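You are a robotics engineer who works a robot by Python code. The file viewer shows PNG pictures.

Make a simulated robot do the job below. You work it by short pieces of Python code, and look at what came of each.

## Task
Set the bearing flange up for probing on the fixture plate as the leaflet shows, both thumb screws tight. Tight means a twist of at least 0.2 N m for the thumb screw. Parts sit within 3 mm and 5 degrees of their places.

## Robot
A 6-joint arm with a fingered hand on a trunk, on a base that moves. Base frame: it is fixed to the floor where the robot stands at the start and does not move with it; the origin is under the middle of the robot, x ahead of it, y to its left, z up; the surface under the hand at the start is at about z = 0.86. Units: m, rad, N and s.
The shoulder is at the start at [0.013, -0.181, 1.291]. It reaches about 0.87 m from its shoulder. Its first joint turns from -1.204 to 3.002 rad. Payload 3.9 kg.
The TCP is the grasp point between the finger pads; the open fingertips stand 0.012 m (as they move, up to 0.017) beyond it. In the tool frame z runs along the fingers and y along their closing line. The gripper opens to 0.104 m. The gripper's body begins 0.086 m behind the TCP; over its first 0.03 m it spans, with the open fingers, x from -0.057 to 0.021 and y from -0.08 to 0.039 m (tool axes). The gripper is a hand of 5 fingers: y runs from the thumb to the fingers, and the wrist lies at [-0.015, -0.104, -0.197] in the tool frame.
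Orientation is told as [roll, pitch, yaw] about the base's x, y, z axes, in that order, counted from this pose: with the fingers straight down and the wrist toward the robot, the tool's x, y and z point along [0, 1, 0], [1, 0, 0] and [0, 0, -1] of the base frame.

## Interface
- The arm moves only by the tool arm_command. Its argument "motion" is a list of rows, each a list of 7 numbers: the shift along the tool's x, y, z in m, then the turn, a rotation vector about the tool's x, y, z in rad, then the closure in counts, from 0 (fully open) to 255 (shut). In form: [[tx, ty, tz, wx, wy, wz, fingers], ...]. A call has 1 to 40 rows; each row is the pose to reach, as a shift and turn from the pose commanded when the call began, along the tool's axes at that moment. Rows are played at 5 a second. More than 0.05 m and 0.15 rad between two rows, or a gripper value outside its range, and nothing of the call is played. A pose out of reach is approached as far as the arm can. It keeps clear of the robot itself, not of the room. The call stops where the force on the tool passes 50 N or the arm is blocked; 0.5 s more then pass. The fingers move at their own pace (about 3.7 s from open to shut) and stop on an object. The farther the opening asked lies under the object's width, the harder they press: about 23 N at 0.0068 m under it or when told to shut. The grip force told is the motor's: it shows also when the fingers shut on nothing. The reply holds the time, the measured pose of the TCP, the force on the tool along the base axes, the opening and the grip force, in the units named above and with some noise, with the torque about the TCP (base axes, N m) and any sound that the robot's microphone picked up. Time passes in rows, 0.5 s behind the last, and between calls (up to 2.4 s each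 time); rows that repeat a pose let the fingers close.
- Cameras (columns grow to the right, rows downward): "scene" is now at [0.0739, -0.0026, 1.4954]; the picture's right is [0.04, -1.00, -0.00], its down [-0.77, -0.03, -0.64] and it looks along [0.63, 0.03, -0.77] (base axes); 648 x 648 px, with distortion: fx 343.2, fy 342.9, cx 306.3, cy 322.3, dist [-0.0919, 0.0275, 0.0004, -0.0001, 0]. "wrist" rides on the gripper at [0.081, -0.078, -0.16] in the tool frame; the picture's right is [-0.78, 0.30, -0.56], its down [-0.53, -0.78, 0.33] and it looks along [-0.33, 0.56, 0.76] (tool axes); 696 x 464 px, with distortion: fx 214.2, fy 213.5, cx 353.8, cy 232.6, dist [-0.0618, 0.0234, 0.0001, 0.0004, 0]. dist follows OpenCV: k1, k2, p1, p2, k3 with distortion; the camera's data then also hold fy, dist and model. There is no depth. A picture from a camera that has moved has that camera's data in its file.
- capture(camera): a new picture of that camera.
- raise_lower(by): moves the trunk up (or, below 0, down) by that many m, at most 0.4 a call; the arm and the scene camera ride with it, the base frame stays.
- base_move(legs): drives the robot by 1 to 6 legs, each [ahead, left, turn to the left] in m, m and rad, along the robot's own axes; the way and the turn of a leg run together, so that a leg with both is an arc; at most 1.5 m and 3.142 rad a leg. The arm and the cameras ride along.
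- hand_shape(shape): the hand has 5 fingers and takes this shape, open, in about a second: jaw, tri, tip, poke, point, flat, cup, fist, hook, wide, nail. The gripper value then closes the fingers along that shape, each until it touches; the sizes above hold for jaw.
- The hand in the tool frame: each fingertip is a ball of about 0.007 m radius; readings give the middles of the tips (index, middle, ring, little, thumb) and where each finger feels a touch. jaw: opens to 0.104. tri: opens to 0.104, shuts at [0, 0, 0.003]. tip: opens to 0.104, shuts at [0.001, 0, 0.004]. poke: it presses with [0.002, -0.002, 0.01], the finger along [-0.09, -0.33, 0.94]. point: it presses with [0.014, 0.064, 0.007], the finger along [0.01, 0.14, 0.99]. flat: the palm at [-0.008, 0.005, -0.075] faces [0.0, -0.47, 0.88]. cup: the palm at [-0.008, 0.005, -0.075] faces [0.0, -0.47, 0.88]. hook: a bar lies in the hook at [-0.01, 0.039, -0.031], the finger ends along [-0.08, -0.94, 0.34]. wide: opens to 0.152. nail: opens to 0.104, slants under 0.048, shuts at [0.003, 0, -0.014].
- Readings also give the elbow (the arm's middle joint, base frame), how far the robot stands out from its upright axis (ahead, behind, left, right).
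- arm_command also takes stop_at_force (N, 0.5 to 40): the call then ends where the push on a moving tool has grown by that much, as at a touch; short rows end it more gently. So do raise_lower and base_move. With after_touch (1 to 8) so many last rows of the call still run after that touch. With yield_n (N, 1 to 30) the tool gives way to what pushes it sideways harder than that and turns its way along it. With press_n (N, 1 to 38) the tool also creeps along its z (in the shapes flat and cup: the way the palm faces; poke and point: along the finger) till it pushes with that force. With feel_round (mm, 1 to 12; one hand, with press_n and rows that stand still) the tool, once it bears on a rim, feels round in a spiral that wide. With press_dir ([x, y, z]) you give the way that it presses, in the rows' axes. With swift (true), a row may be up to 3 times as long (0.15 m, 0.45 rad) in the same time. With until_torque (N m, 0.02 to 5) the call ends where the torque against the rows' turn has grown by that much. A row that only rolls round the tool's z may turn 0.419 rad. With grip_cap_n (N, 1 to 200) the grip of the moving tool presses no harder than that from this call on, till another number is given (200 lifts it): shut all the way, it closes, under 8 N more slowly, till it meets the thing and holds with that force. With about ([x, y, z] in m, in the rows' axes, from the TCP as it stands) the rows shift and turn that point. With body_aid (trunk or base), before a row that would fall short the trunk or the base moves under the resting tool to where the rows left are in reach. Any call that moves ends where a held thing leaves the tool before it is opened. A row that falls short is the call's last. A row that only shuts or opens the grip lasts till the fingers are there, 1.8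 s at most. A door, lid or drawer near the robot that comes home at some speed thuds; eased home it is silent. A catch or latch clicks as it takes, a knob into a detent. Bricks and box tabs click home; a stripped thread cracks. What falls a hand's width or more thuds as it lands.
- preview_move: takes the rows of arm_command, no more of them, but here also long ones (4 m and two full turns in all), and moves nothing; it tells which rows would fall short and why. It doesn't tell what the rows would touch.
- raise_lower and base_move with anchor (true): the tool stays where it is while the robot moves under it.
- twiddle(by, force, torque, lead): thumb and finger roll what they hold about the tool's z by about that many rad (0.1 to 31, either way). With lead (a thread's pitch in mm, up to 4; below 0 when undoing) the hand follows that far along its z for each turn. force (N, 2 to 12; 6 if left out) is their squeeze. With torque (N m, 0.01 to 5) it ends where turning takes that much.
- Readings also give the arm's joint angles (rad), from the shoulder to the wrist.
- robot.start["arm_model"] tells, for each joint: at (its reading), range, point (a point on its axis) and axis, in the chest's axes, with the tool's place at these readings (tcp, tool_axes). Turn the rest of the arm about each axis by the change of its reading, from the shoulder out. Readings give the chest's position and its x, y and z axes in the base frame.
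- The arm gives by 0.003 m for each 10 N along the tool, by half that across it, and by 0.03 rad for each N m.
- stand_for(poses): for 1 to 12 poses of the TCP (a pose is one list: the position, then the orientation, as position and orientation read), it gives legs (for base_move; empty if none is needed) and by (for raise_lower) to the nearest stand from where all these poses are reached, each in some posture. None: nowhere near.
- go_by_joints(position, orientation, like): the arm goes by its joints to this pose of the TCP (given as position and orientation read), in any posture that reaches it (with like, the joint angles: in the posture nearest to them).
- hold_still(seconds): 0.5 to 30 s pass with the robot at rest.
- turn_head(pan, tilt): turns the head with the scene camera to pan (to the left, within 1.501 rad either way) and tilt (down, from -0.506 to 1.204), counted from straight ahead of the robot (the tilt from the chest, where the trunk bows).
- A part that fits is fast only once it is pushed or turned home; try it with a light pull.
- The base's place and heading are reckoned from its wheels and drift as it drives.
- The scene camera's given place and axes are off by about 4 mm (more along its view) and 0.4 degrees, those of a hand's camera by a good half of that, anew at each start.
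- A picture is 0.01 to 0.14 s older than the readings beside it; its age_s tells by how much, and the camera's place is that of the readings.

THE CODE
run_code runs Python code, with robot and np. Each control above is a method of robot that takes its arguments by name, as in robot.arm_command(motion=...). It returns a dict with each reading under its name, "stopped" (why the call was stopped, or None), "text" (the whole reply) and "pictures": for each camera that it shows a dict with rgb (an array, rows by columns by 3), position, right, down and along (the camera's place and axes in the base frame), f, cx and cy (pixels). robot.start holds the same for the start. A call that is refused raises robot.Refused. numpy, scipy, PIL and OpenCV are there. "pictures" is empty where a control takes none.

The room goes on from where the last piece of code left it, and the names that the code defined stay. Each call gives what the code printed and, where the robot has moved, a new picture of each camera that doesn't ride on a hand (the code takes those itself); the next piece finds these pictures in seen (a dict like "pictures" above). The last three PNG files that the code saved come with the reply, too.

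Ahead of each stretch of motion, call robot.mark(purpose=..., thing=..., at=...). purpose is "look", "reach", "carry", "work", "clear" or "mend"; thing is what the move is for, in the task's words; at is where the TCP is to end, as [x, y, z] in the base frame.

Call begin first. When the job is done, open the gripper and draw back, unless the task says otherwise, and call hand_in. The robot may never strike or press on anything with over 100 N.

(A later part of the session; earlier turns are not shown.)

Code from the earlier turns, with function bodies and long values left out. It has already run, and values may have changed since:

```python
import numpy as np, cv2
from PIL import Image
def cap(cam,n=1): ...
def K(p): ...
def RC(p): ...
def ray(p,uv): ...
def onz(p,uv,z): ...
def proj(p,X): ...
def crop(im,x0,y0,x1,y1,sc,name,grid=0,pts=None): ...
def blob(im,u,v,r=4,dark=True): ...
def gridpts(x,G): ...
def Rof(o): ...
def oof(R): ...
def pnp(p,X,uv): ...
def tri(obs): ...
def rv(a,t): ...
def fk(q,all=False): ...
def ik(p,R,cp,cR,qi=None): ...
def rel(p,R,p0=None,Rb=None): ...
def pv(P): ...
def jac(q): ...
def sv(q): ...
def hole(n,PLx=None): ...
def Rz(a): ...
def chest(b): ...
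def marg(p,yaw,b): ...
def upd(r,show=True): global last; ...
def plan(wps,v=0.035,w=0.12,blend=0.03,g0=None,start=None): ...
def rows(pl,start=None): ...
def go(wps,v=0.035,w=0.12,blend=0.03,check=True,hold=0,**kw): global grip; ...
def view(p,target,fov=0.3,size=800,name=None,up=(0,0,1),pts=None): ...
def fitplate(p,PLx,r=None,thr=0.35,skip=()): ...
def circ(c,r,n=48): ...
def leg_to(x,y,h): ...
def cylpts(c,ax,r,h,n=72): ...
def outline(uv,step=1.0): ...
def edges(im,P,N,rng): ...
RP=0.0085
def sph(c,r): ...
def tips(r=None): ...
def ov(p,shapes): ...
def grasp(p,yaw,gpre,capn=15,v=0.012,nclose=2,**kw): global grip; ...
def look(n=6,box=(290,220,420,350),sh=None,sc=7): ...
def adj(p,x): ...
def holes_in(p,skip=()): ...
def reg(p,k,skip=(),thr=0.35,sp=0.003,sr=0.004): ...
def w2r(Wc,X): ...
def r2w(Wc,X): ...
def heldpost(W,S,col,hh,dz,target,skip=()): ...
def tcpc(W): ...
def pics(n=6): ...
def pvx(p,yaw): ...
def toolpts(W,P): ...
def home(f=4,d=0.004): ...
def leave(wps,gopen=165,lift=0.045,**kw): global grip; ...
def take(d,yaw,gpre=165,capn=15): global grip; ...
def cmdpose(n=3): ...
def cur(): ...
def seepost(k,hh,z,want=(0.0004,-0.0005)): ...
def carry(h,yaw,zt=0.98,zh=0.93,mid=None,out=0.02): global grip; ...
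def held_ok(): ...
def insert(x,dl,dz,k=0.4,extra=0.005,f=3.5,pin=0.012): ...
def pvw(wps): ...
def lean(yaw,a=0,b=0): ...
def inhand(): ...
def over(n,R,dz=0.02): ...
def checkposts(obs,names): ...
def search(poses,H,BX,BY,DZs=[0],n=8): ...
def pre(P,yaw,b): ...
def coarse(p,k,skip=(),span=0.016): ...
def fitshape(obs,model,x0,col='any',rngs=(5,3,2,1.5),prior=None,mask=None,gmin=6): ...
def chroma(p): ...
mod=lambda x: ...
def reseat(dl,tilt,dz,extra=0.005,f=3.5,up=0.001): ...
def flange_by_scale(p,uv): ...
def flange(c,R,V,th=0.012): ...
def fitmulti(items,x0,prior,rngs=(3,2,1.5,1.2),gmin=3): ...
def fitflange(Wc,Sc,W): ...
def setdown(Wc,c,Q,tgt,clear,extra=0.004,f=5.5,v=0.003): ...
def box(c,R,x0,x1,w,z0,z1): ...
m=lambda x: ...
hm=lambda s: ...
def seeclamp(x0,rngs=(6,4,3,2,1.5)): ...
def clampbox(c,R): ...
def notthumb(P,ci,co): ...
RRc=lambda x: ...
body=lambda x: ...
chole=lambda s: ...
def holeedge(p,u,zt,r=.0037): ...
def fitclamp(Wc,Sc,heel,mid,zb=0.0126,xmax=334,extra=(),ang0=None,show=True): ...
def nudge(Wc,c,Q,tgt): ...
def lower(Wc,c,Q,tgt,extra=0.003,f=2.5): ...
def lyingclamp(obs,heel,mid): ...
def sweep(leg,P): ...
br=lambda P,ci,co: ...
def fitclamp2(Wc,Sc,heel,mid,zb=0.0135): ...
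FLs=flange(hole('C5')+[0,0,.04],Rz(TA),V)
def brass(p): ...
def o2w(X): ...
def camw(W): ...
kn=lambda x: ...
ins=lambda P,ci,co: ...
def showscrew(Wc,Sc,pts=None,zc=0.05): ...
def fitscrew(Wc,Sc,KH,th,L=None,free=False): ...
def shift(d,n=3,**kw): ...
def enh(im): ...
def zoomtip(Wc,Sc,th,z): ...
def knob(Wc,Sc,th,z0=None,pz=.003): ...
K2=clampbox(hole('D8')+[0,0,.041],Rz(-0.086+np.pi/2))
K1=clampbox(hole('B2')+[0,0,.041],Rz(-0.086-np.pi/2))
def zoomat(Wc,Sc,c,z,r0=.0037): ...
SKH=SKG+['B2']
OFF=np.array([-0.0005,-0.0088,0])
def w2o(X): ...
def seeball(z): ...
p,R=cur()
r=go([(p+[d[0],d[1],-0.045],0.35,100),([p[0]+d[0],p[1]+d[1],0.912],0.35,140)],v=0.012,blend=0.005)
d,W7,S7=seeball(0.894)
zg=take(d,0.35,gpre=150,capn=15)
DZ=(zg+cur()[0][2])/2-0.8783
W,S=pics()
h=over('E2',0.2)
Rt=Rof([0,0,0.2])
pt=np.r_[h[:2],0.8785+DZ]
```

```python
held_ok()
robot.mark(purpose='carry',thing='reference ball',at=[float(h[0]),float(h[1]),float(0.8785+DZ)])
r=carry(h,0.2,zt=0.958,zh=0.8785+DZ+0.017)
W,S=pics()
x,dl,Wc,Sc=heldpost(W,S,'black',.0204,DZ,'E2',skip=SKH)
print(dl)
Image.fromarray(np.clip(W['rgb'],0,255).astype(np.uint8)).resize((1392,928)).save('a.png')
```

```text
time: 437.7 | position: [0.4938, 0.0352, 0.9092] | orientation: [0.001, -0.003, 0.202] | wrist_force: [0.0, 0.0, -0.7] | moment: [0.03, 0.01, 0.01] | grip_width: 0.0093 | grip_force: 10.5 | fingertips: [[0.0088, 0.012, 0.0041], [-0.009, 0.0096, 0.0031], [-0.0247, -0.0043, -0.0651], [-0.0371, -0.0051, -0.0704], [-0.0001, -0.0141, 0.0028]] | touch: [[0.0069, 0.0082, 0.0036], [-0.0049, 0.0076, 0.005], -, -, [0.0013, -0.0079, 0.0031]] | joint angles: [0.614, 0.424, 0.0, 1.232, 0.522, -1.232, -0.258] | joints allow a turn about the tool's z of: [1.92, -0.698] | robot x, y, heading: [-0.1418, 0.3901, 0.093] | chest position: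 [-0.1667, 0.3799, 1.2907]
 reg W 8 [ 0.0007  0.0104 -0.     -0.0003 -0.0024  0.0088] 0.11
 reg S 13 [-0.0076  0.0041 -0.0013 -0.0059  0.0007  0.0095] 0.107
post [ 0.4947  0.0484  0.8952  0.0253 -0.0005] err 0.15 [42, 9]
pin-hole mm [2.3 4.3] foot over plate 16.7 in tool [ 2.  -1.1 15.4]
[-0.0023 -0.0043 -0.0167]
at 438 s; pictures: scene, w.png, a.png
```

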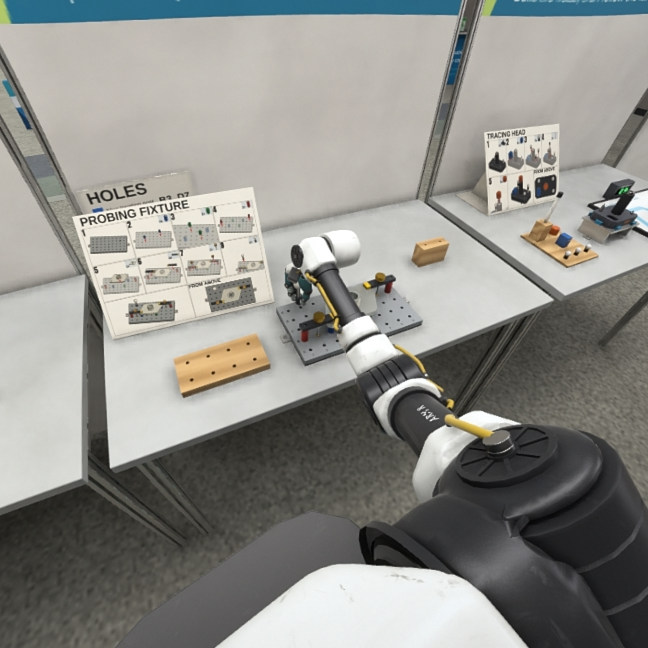

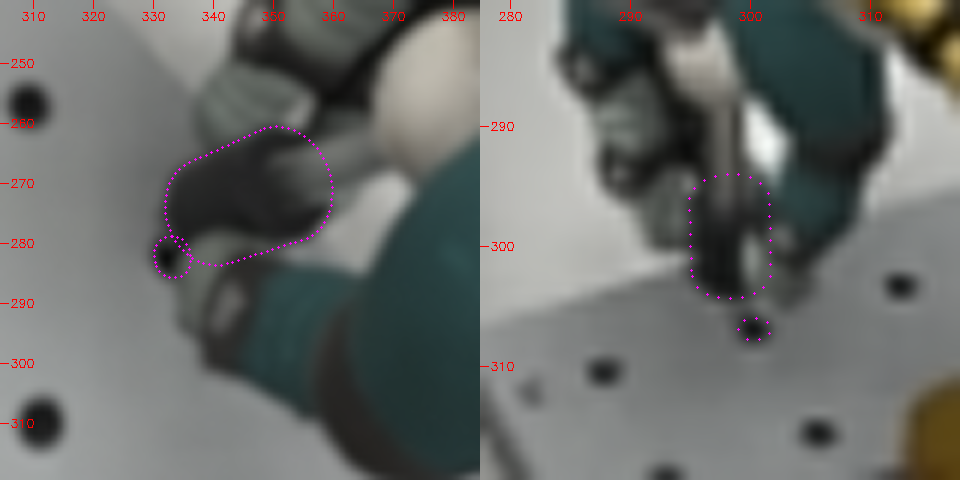

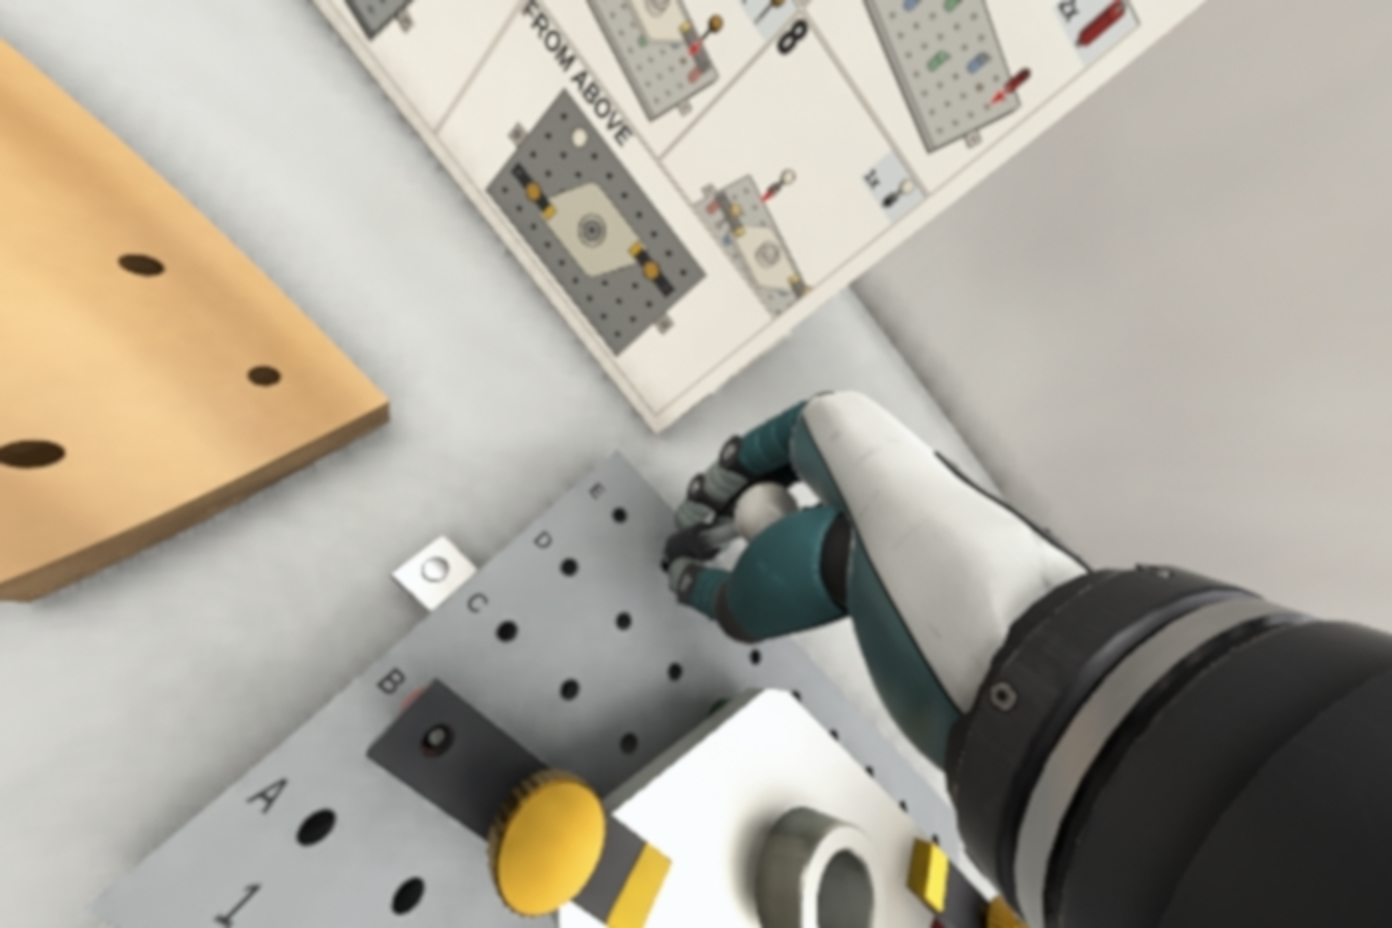

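```python
W,S=pics(8)
Wc=reg(W,'W',SKH); Sc=reg(S,'S',SKH)
ax=np.array([x[3],x[4],1.]);ax/=np.linalg.norm(ax)
sh=[cylpts(x[:3],ax,RP,.0204),sph(x[:3]+ax*0.0611,.012),circ(hole('E2'),.0035),cylpts(x[:3]-ax*.012,ax,.003,.012)]
a=crop(W['rgb']*1.3,315,225,405,305,8,'w.png',10,ov(Wc,sh))
u,v=proj(Sc,x[:3])[0].astype(int)
b=crop(S['rgb']*1.3,u-15,v-28,u+15,v+12,16,'w.png',10,ov(Sc,sh))
Image.fromarray(np.hstack([a,b])).save('w.png')
print(inhand())
```

```text
 reg W 8 [ 0.0008  0.0106 -0.     -0.0012 -0.0018  0.0087] 0.109
 reg S 13 [-0.0072  0.0042 -0.0011 -0.006   0.0012  0.0093] 0.106
[ 0.0012 -0.001   0.    ]
at 438 s; pictures: w.png
```

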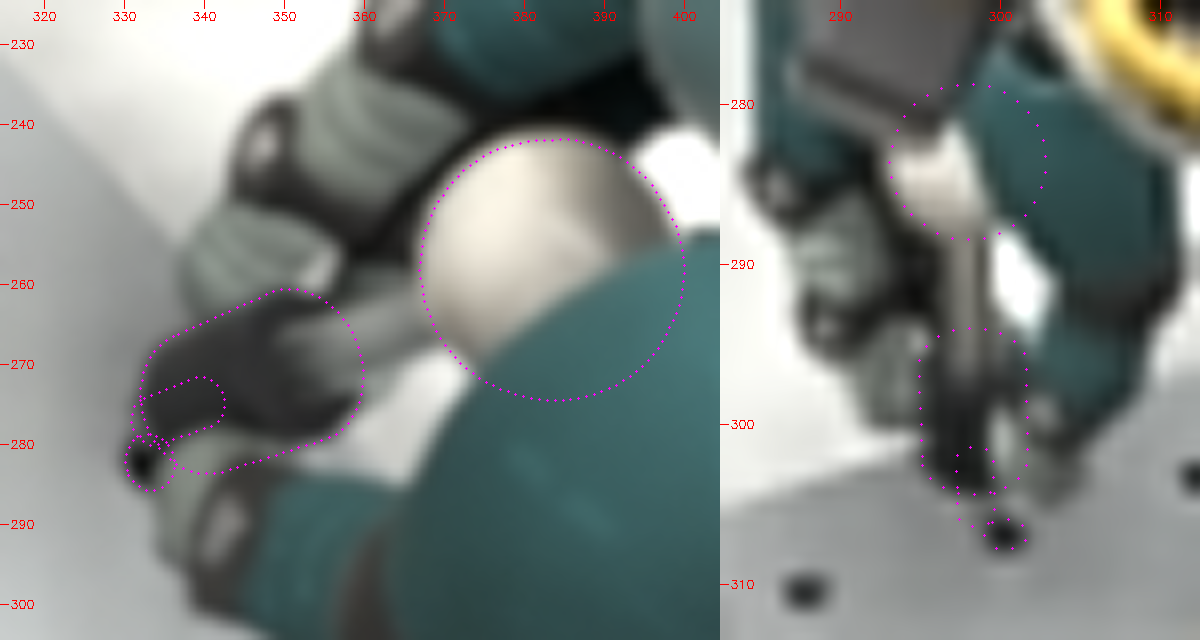

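```python
def axx(x):
    a=np.array([x[3],x[4],1.]); return a/np.linalg.norm(a)
foot=lambda x:cylpts(x[:3],axx(x),RP,.0204)
ball=lambda x:sph(x[:3]+axx(x)*0.0611,x[5])
stem=lambda x:cylpts(x[:3]+axx(x)*0.0204,axx(x),x[6],.035)
mW=lambda P,ci,co:((P[:,0]<349)&(P[:,1]<276))|((P[:,0]>349)&(P[:,1]>275))
mB=lambda P,ci,co:(P[:,1]<266-(P[:,0]-372)*0.8)&(P[:,0]<395)
mS=lambda P,ci,co:(P[:,0]<299)&(P[:,1]>297)
mSb=lambda P,ci,co:(P[:,0]<296)&(P[:,1]>283)
mSs=lambda P,ci,co:(P[:,1]<295)&(P[:,1]>289.5)
x0=np.r_[x[:5],.012,.004]
x2,e,D=fitmulti([(Wc,foot,1,mW),(Wc,ball,1,mB),(Sc,foot,1.5,mS),(Sc,ball,1.5,mSb)],x0,[.005,.005,.0004,.2,.2,.0005,.001])
print(x2,e,[len(d[3]) for d in D])
p,R=tcpc(W); print('in tool',(R.T@(w2r(Wc,x2[:3])-p)*1000).round(1),(R.T@(w2r(Wc,x2[:3]+axx(x2)*.012)-p)*1000).round(1))
t=hole('E2'); print('pin-hole',(x2[:3]-0.010*axx(x2)-t)*1000)
sh=[foot(x2),ball(x2),circ(t,.0035),cylpts(x2[:3]-axx(x2)*.012,axx(x2),.003,.012)]
a=crop(W['rgb']*1.3,315,225,405,305,8,'w.png',10,ov(Wc,sh))
b=crop(S['rgb']*1.3,u-15,v-28,u+15,v+12,16,'w.png',10,ov(Sc,sh))
Image.fromarray(np.hstack([a,b])).save('w.png')
```

```text
[0.4947 0.0484 0.8952 0.0304 0.0007 0.0124 0.004 ] 0.11619033578222115 [54, 71, 15, 9]
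in tool [ 2.  -1.1 15.3] [ 1.9 -0.7  3.3]
pin-hole [2.1268 4.2728 6.7124]
at 438 s; pictures: w.png
```

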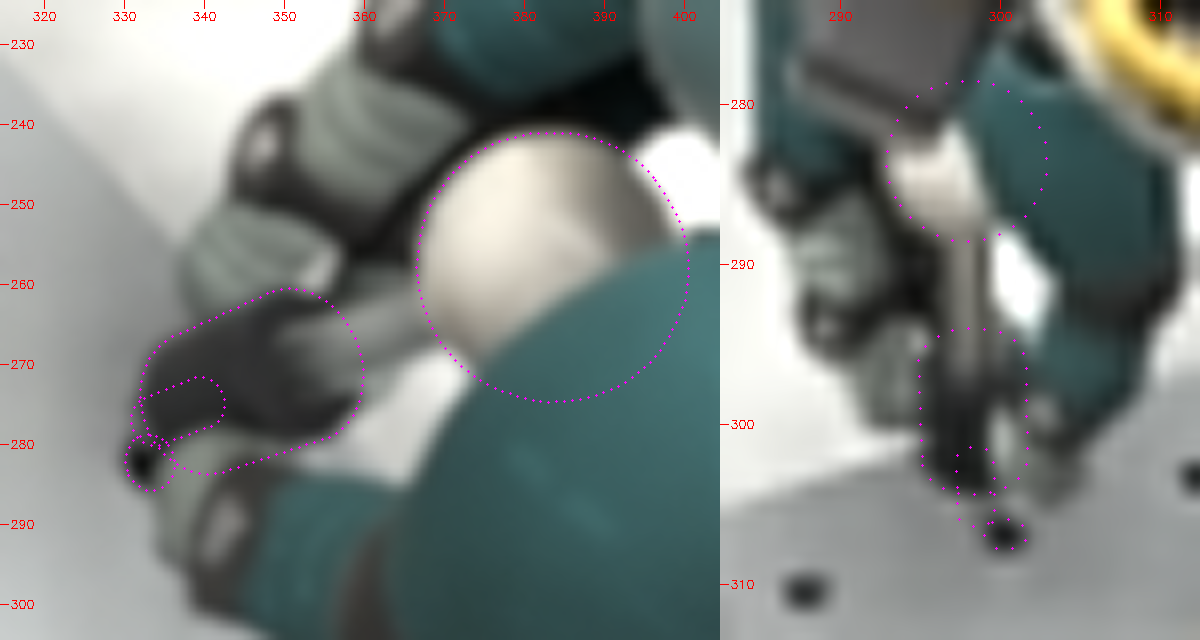

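```python
tip=x2[:3]-0.008*axx(x2); dl=t-tip; dl[2]=t[2]-x2[2]; print(dl)
p,R=cur()
robot.mark(purpose='carry',thing='reference ball',at=[float(v) for v in p+dl])
r=insert(x2,dl,DZ,k=0.8)
print(r['stopped'])
W,S=pics()
x,dl,Wc,Sc=heldpost(W,S,'black',.0204,DZ,'E2',skip=SKH)
```

```text
[-0.0022 -0.0043 -0.0167]
time: 440.3 | position: [0.4903, 0.0305, 0.8918] | orientation: [-0.002, -0.024, 0.203] | wrist_force: [-0.2, 1.0, 1.2] | moment: [-0.01, 0.01, 0.0] | grip_width: 0.0098 | grip_force: 13.9 | fingertips: [[0.0089, 0.0123, 0.0041], [-0.009, 0.0096, 0.0031], [-0.0247, -0.0043, -0.0651], [-0.0371, -0.0051, -0.0704], [0.0014, -0.0127, 0.003]] | touch: [[0.0058, 0.0093, 0.0045], [-0.0044, 0.0066, 0.0052], -, -, [0.0005, -0.0082, 0.0033]] | joint angles: [0.581, 0.431, 0.0, 1.22, 0.541, -1.168, -0.276] | joints allow a turn about the tool's z of: [1.92, -0.698] | robot x, y, heading: [-0.1418, 0.3901, 0.093] | chest position: [-0.1672, 0.3802, 1.2907] | stopped in row 10: the force on the tool changed by as much as was asked; the commanded pose now lies on the row's line, as far along as the tool got
stopped in row 10: the force on the tool changed by as much as was asked; the commanded pose now lies on the row's line, as far along as the tool got
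 reg W 7 [ 0.0004  0.0103  0.0005 -0.0037 -0.0001  0.0094] 0.107
 reg S 12 [-0.0067  0.0046 -0.0007 -0.0064  0.0021  0.0093] 0.102
post [ 0.498   0.0456  0.8784 -0.0166 -0.0803] err 0.69 [17, 5]
pin-hole mm [5.8 2.2] foot over plate -0.1 in tool [ 2.5  4.8 15.5]
at 440 s; pictures: scene, w.png
```

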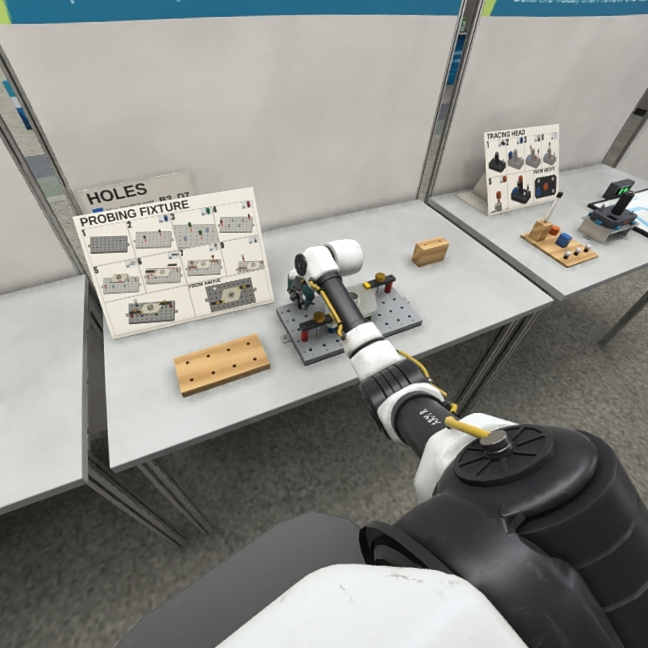

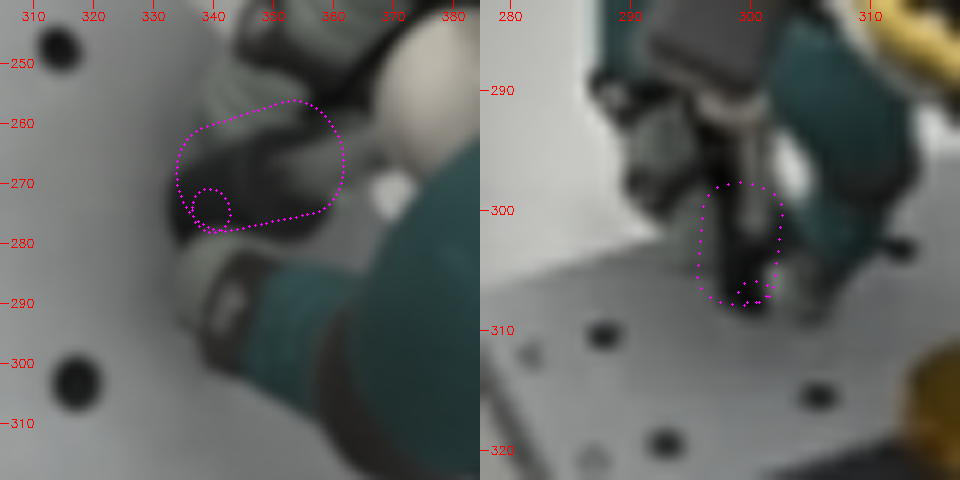

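```python
x0=np.r_[t,0,0,.0124,.004]
mS=lambda P,ci,co:(P[:,0]<301)&(P[:,1]>302)
x3,e,D=fitmulti([(Wc,foot,1,mW),(Wc,ball,1,mB),(Sc,foot,1.5,mS)],x0,[.005,.005,.005,.2,.2,.0002,.001],rngs=(2,1.5,1.2))
print(x3,(x3[:3]-t)*1000,e,[len(d[3]) for d in D])
sh=[foot(x0),ball(x0)]
u,v=proj(Sc,t)[0].astype(int)
a=crop(W['rgb']*1.6,315,225,405,305,8,'w.png',10,ov(Wc,sh))
b=crop(S['rgb']*1.6,u-15,v-28,u+15,v+12,16,'w.png',10,ov(Sc,sh))
Image.fromarray(np.hstack([a,b])).save('w.png')
```

```text
[0.4922 0.044  0.8793 0.0064 0.0003 0.0125 0.004 ] [-0.0722 -0.1318  0.8215] 0.1327140992476501 [54, 70, 13]
at 440 s; pictures: w.png
```

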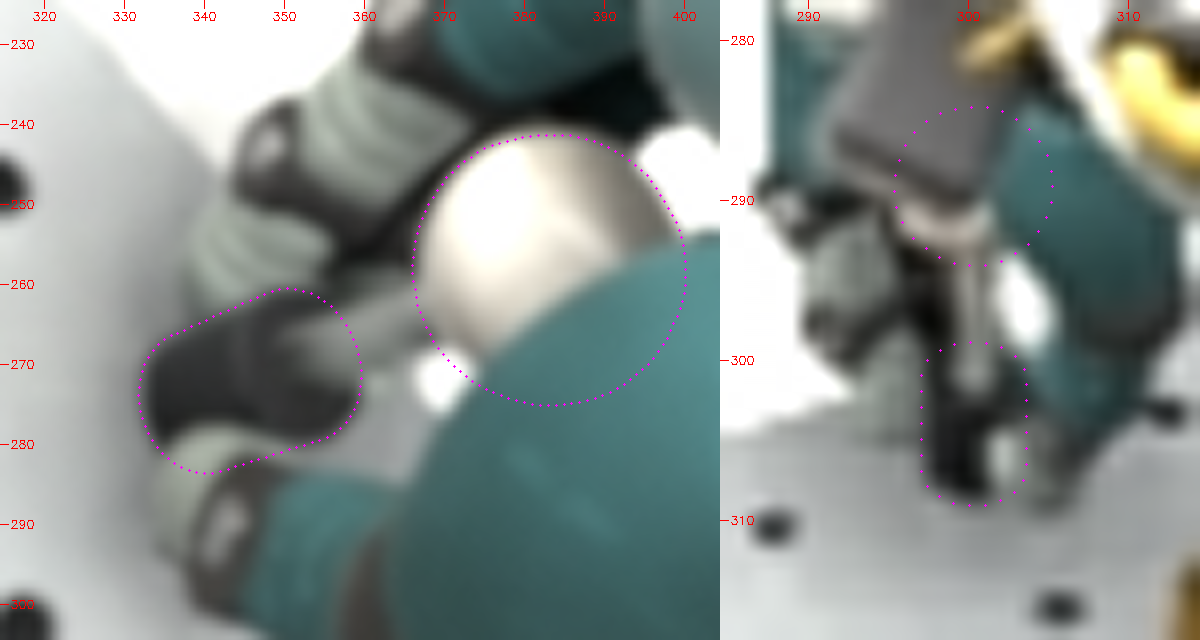

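```python
robot.mark(purpose='clear',thing='reference ball',at=[0.40,0.19,1.06])
p,R=cur()
r=leave([([p[0],p[1],1.01],0.2,100),([0.40,0.19,1.06],0.2,0)],gopen=135,lift=0.07,v=0.025,blend=0.02)
W,S=pics(8)
Image.fromarray(np.clip(W['rgb'],0,255).astype(np.uint8)).resize((1392,928),Image.BICUBIC).save('a.png')
crop(S['rgb'],260,250,440,380,7,'w.png',20)
```

```text
time: 444.9 | position: [0.4016, 0.1888, 1.0606] | orientation: [0.002, 0.0, 0.199] | wrist_force: [0.1, -0.5, -0.3] | moment: [-0.01, 0.01, 0.02] | grip_width: 0.0968 | grip_force: 0.1 | fingertips: [[0.0089, 0.0561, 0.0031], [-0.0077, 0.0586, 0.0044], [-0.0254, -0.0063, -0.0548], [-0.0359, -0.0087, -0.0614], [-0.0002, -0.0596, 0.0005]] | joint angles: [0.574, 0.115, 0.0, 1.969, 0.188, -1.878, -0.021] | joints allow a turn about the tool's z of: [1.571, -1.047] | robot x, y, heading: [-0.1418, 0.3901, 0.093] | chest position: [-0.1674, 0.3816, 1.29]
at 446 s; pictures: scene, a.png, w.png
```

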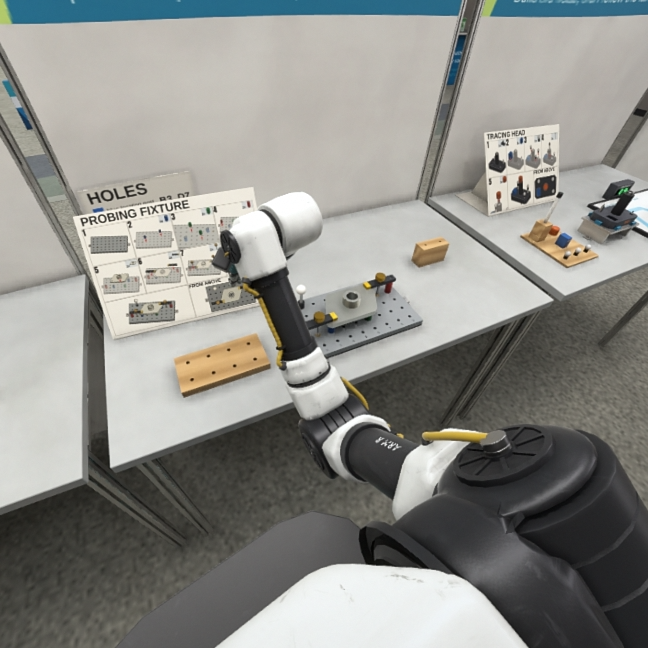

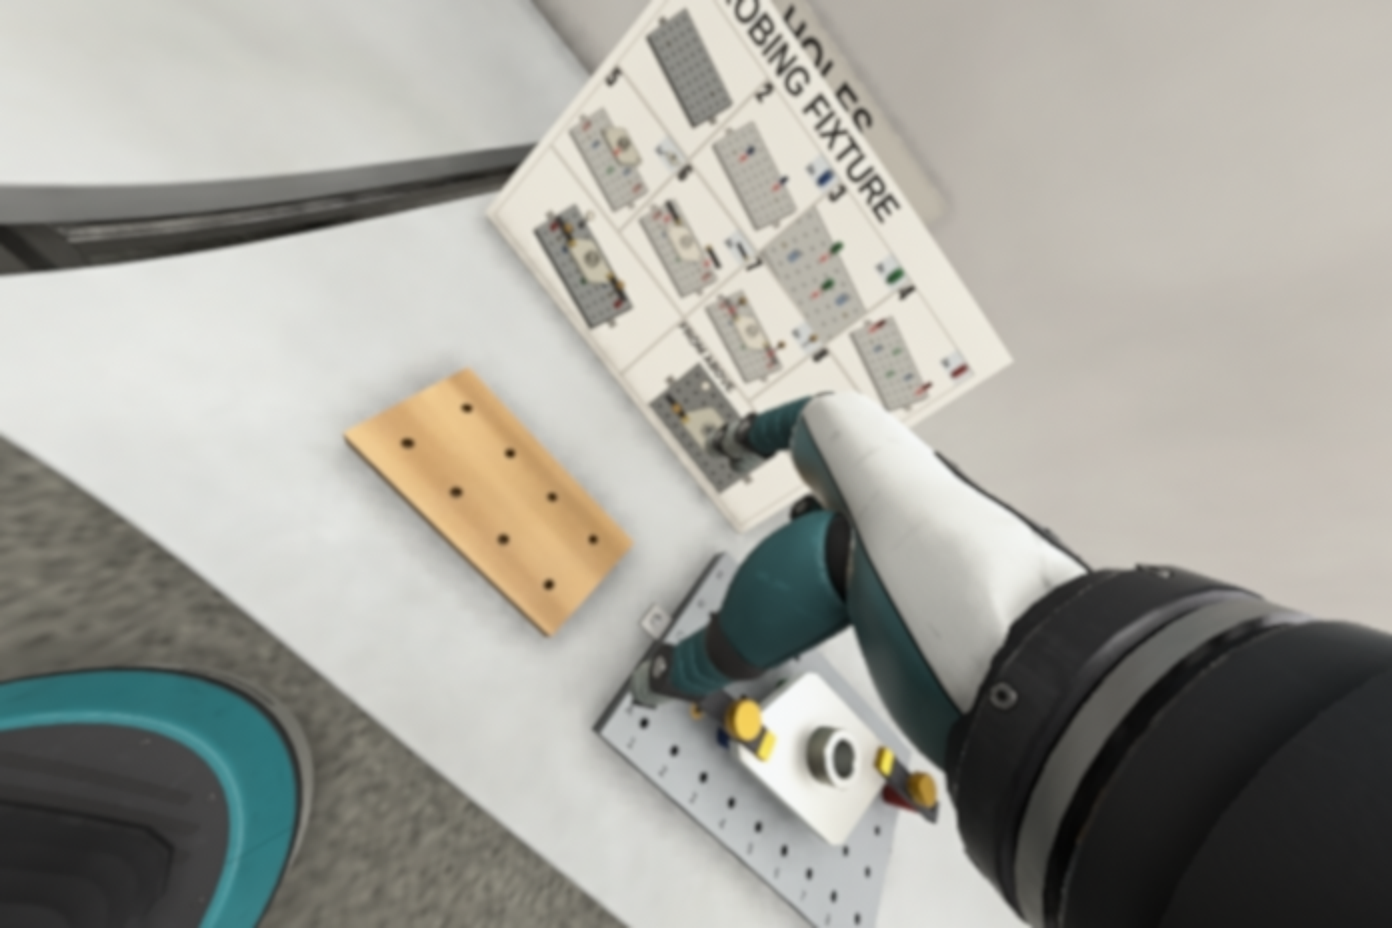

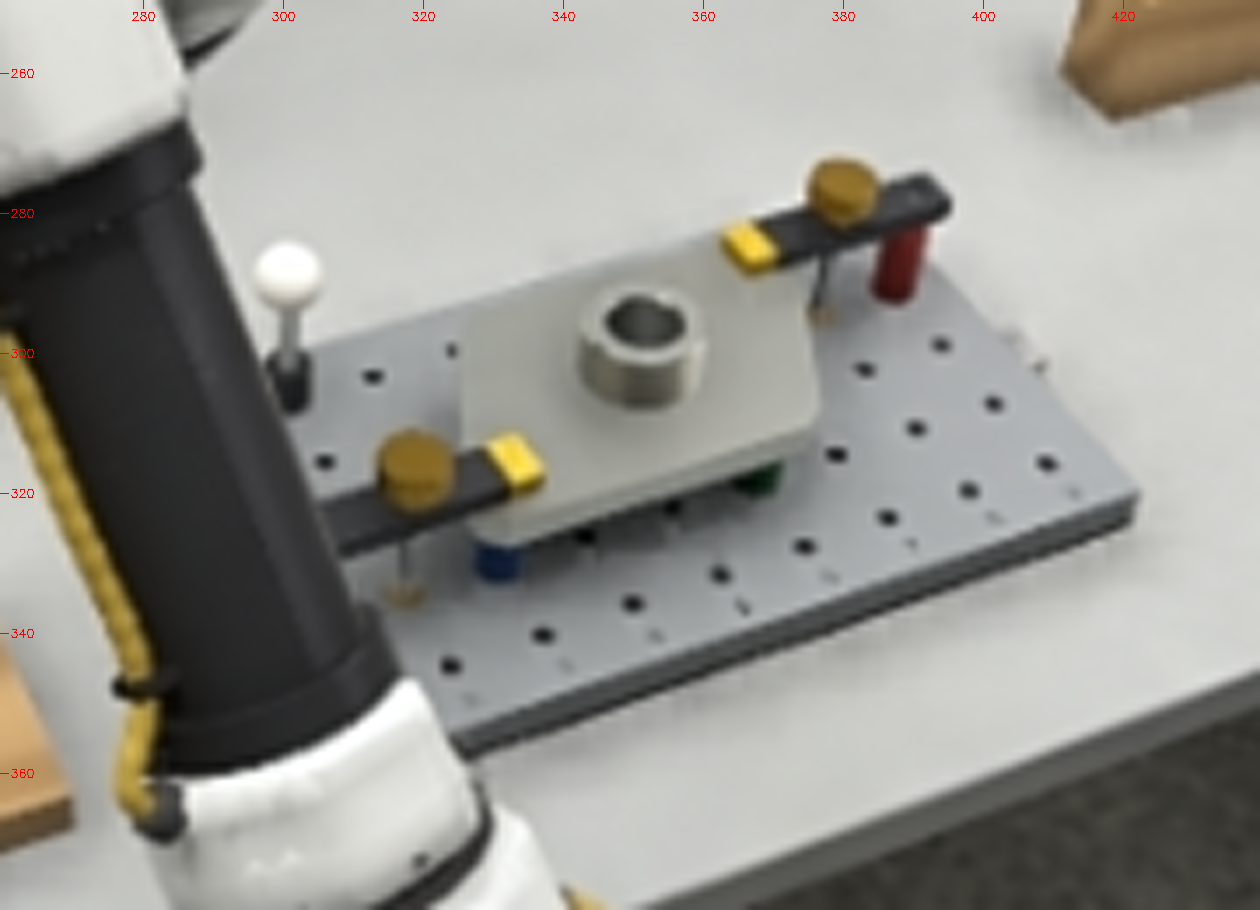

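```python
Sc=reg(S,'S',list(SKH)+['E2','E1','D1','C1','A1'])
x4,e,D=fitmulti([(Sc,foot,1,lambda P,ci,co:(P[:,0]>299.5)&(P[:,1]>302)),(Sc,ball,1,None)],x0,[.002,.002,.005,.02,.02,.0002,.001],rngs=(2,1.5,1.2))
print((x4[:3]-t)*1000,x4[3:5],e)
sh=[foot(x0),ball(x0)]+list(FLs)+list(K1)+list(K2)
crop(S['rgb'],280,260,410,350,9,'w.png',20,ov(Sc,sh))
```

```text
reg S 14 [-0.008   0.0041 -0.     -0.0054  0.0011  0.0099] 0.116
[ 0.0876  0.094  -0.2311] [-0.0048  0.0022] 0.28474592697031653
Traceback (most recent call last):
  File "code116", line 5, in <module>
    crop(S['rgb'],280,260,410,350,9,'w.png',20,ov(Sc,sh))
                                               ~~^^^^^^^
  File "code15", line 12, in ov
    def ov(p,shapes): return np.concatenate([outline(proj(p,X))[0] for X in shapes])
                                             ~~~~~~~^^^^^^^^^^^
  File "code14", line 9, in outline
    H=uv[ConvexHull(uv).vertices]; H=np.r_[H,H[:1]]; d=np.diff(H,axis=0); L=np.linalg.norm(d,axis=1); s=np.r_[0,np.cumsum(L)]
         ~~~~~~~~~~^^^^
scipy.spatial._qhull.QhullError: QH6214 qhull input error: not enough points(1) to construct initial simplex (need 3)

While executing:  | qhull i Qt
Options selected for Qhull 2020.2.r 2020/08/31:
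  run-id 2012968852  incidence  Qtriangulate  _pre-merge  _zero-centrum
  _maxoutside  0
at 446 s; pictures: none, as the robot has not moved
```

```python
sh=[foot(x0),ball(x0),np.array(FLs),np.array(K1),np.array(K2)]
crop(S['rgb'],280,260,410,350,9,'w.png',20,ov(Sc,sh))
```

```text
at 446 s; pictures: w.png
```

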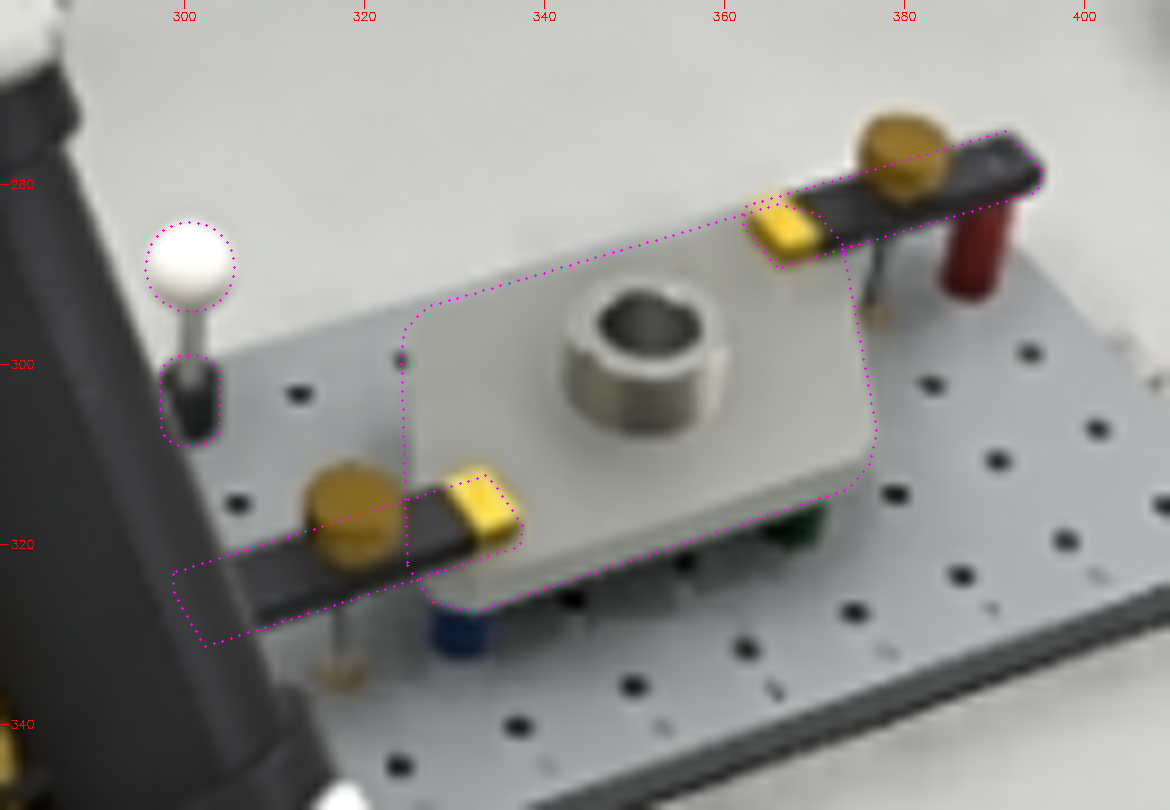

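Request:
hand_in()

```text
Handed in.
```

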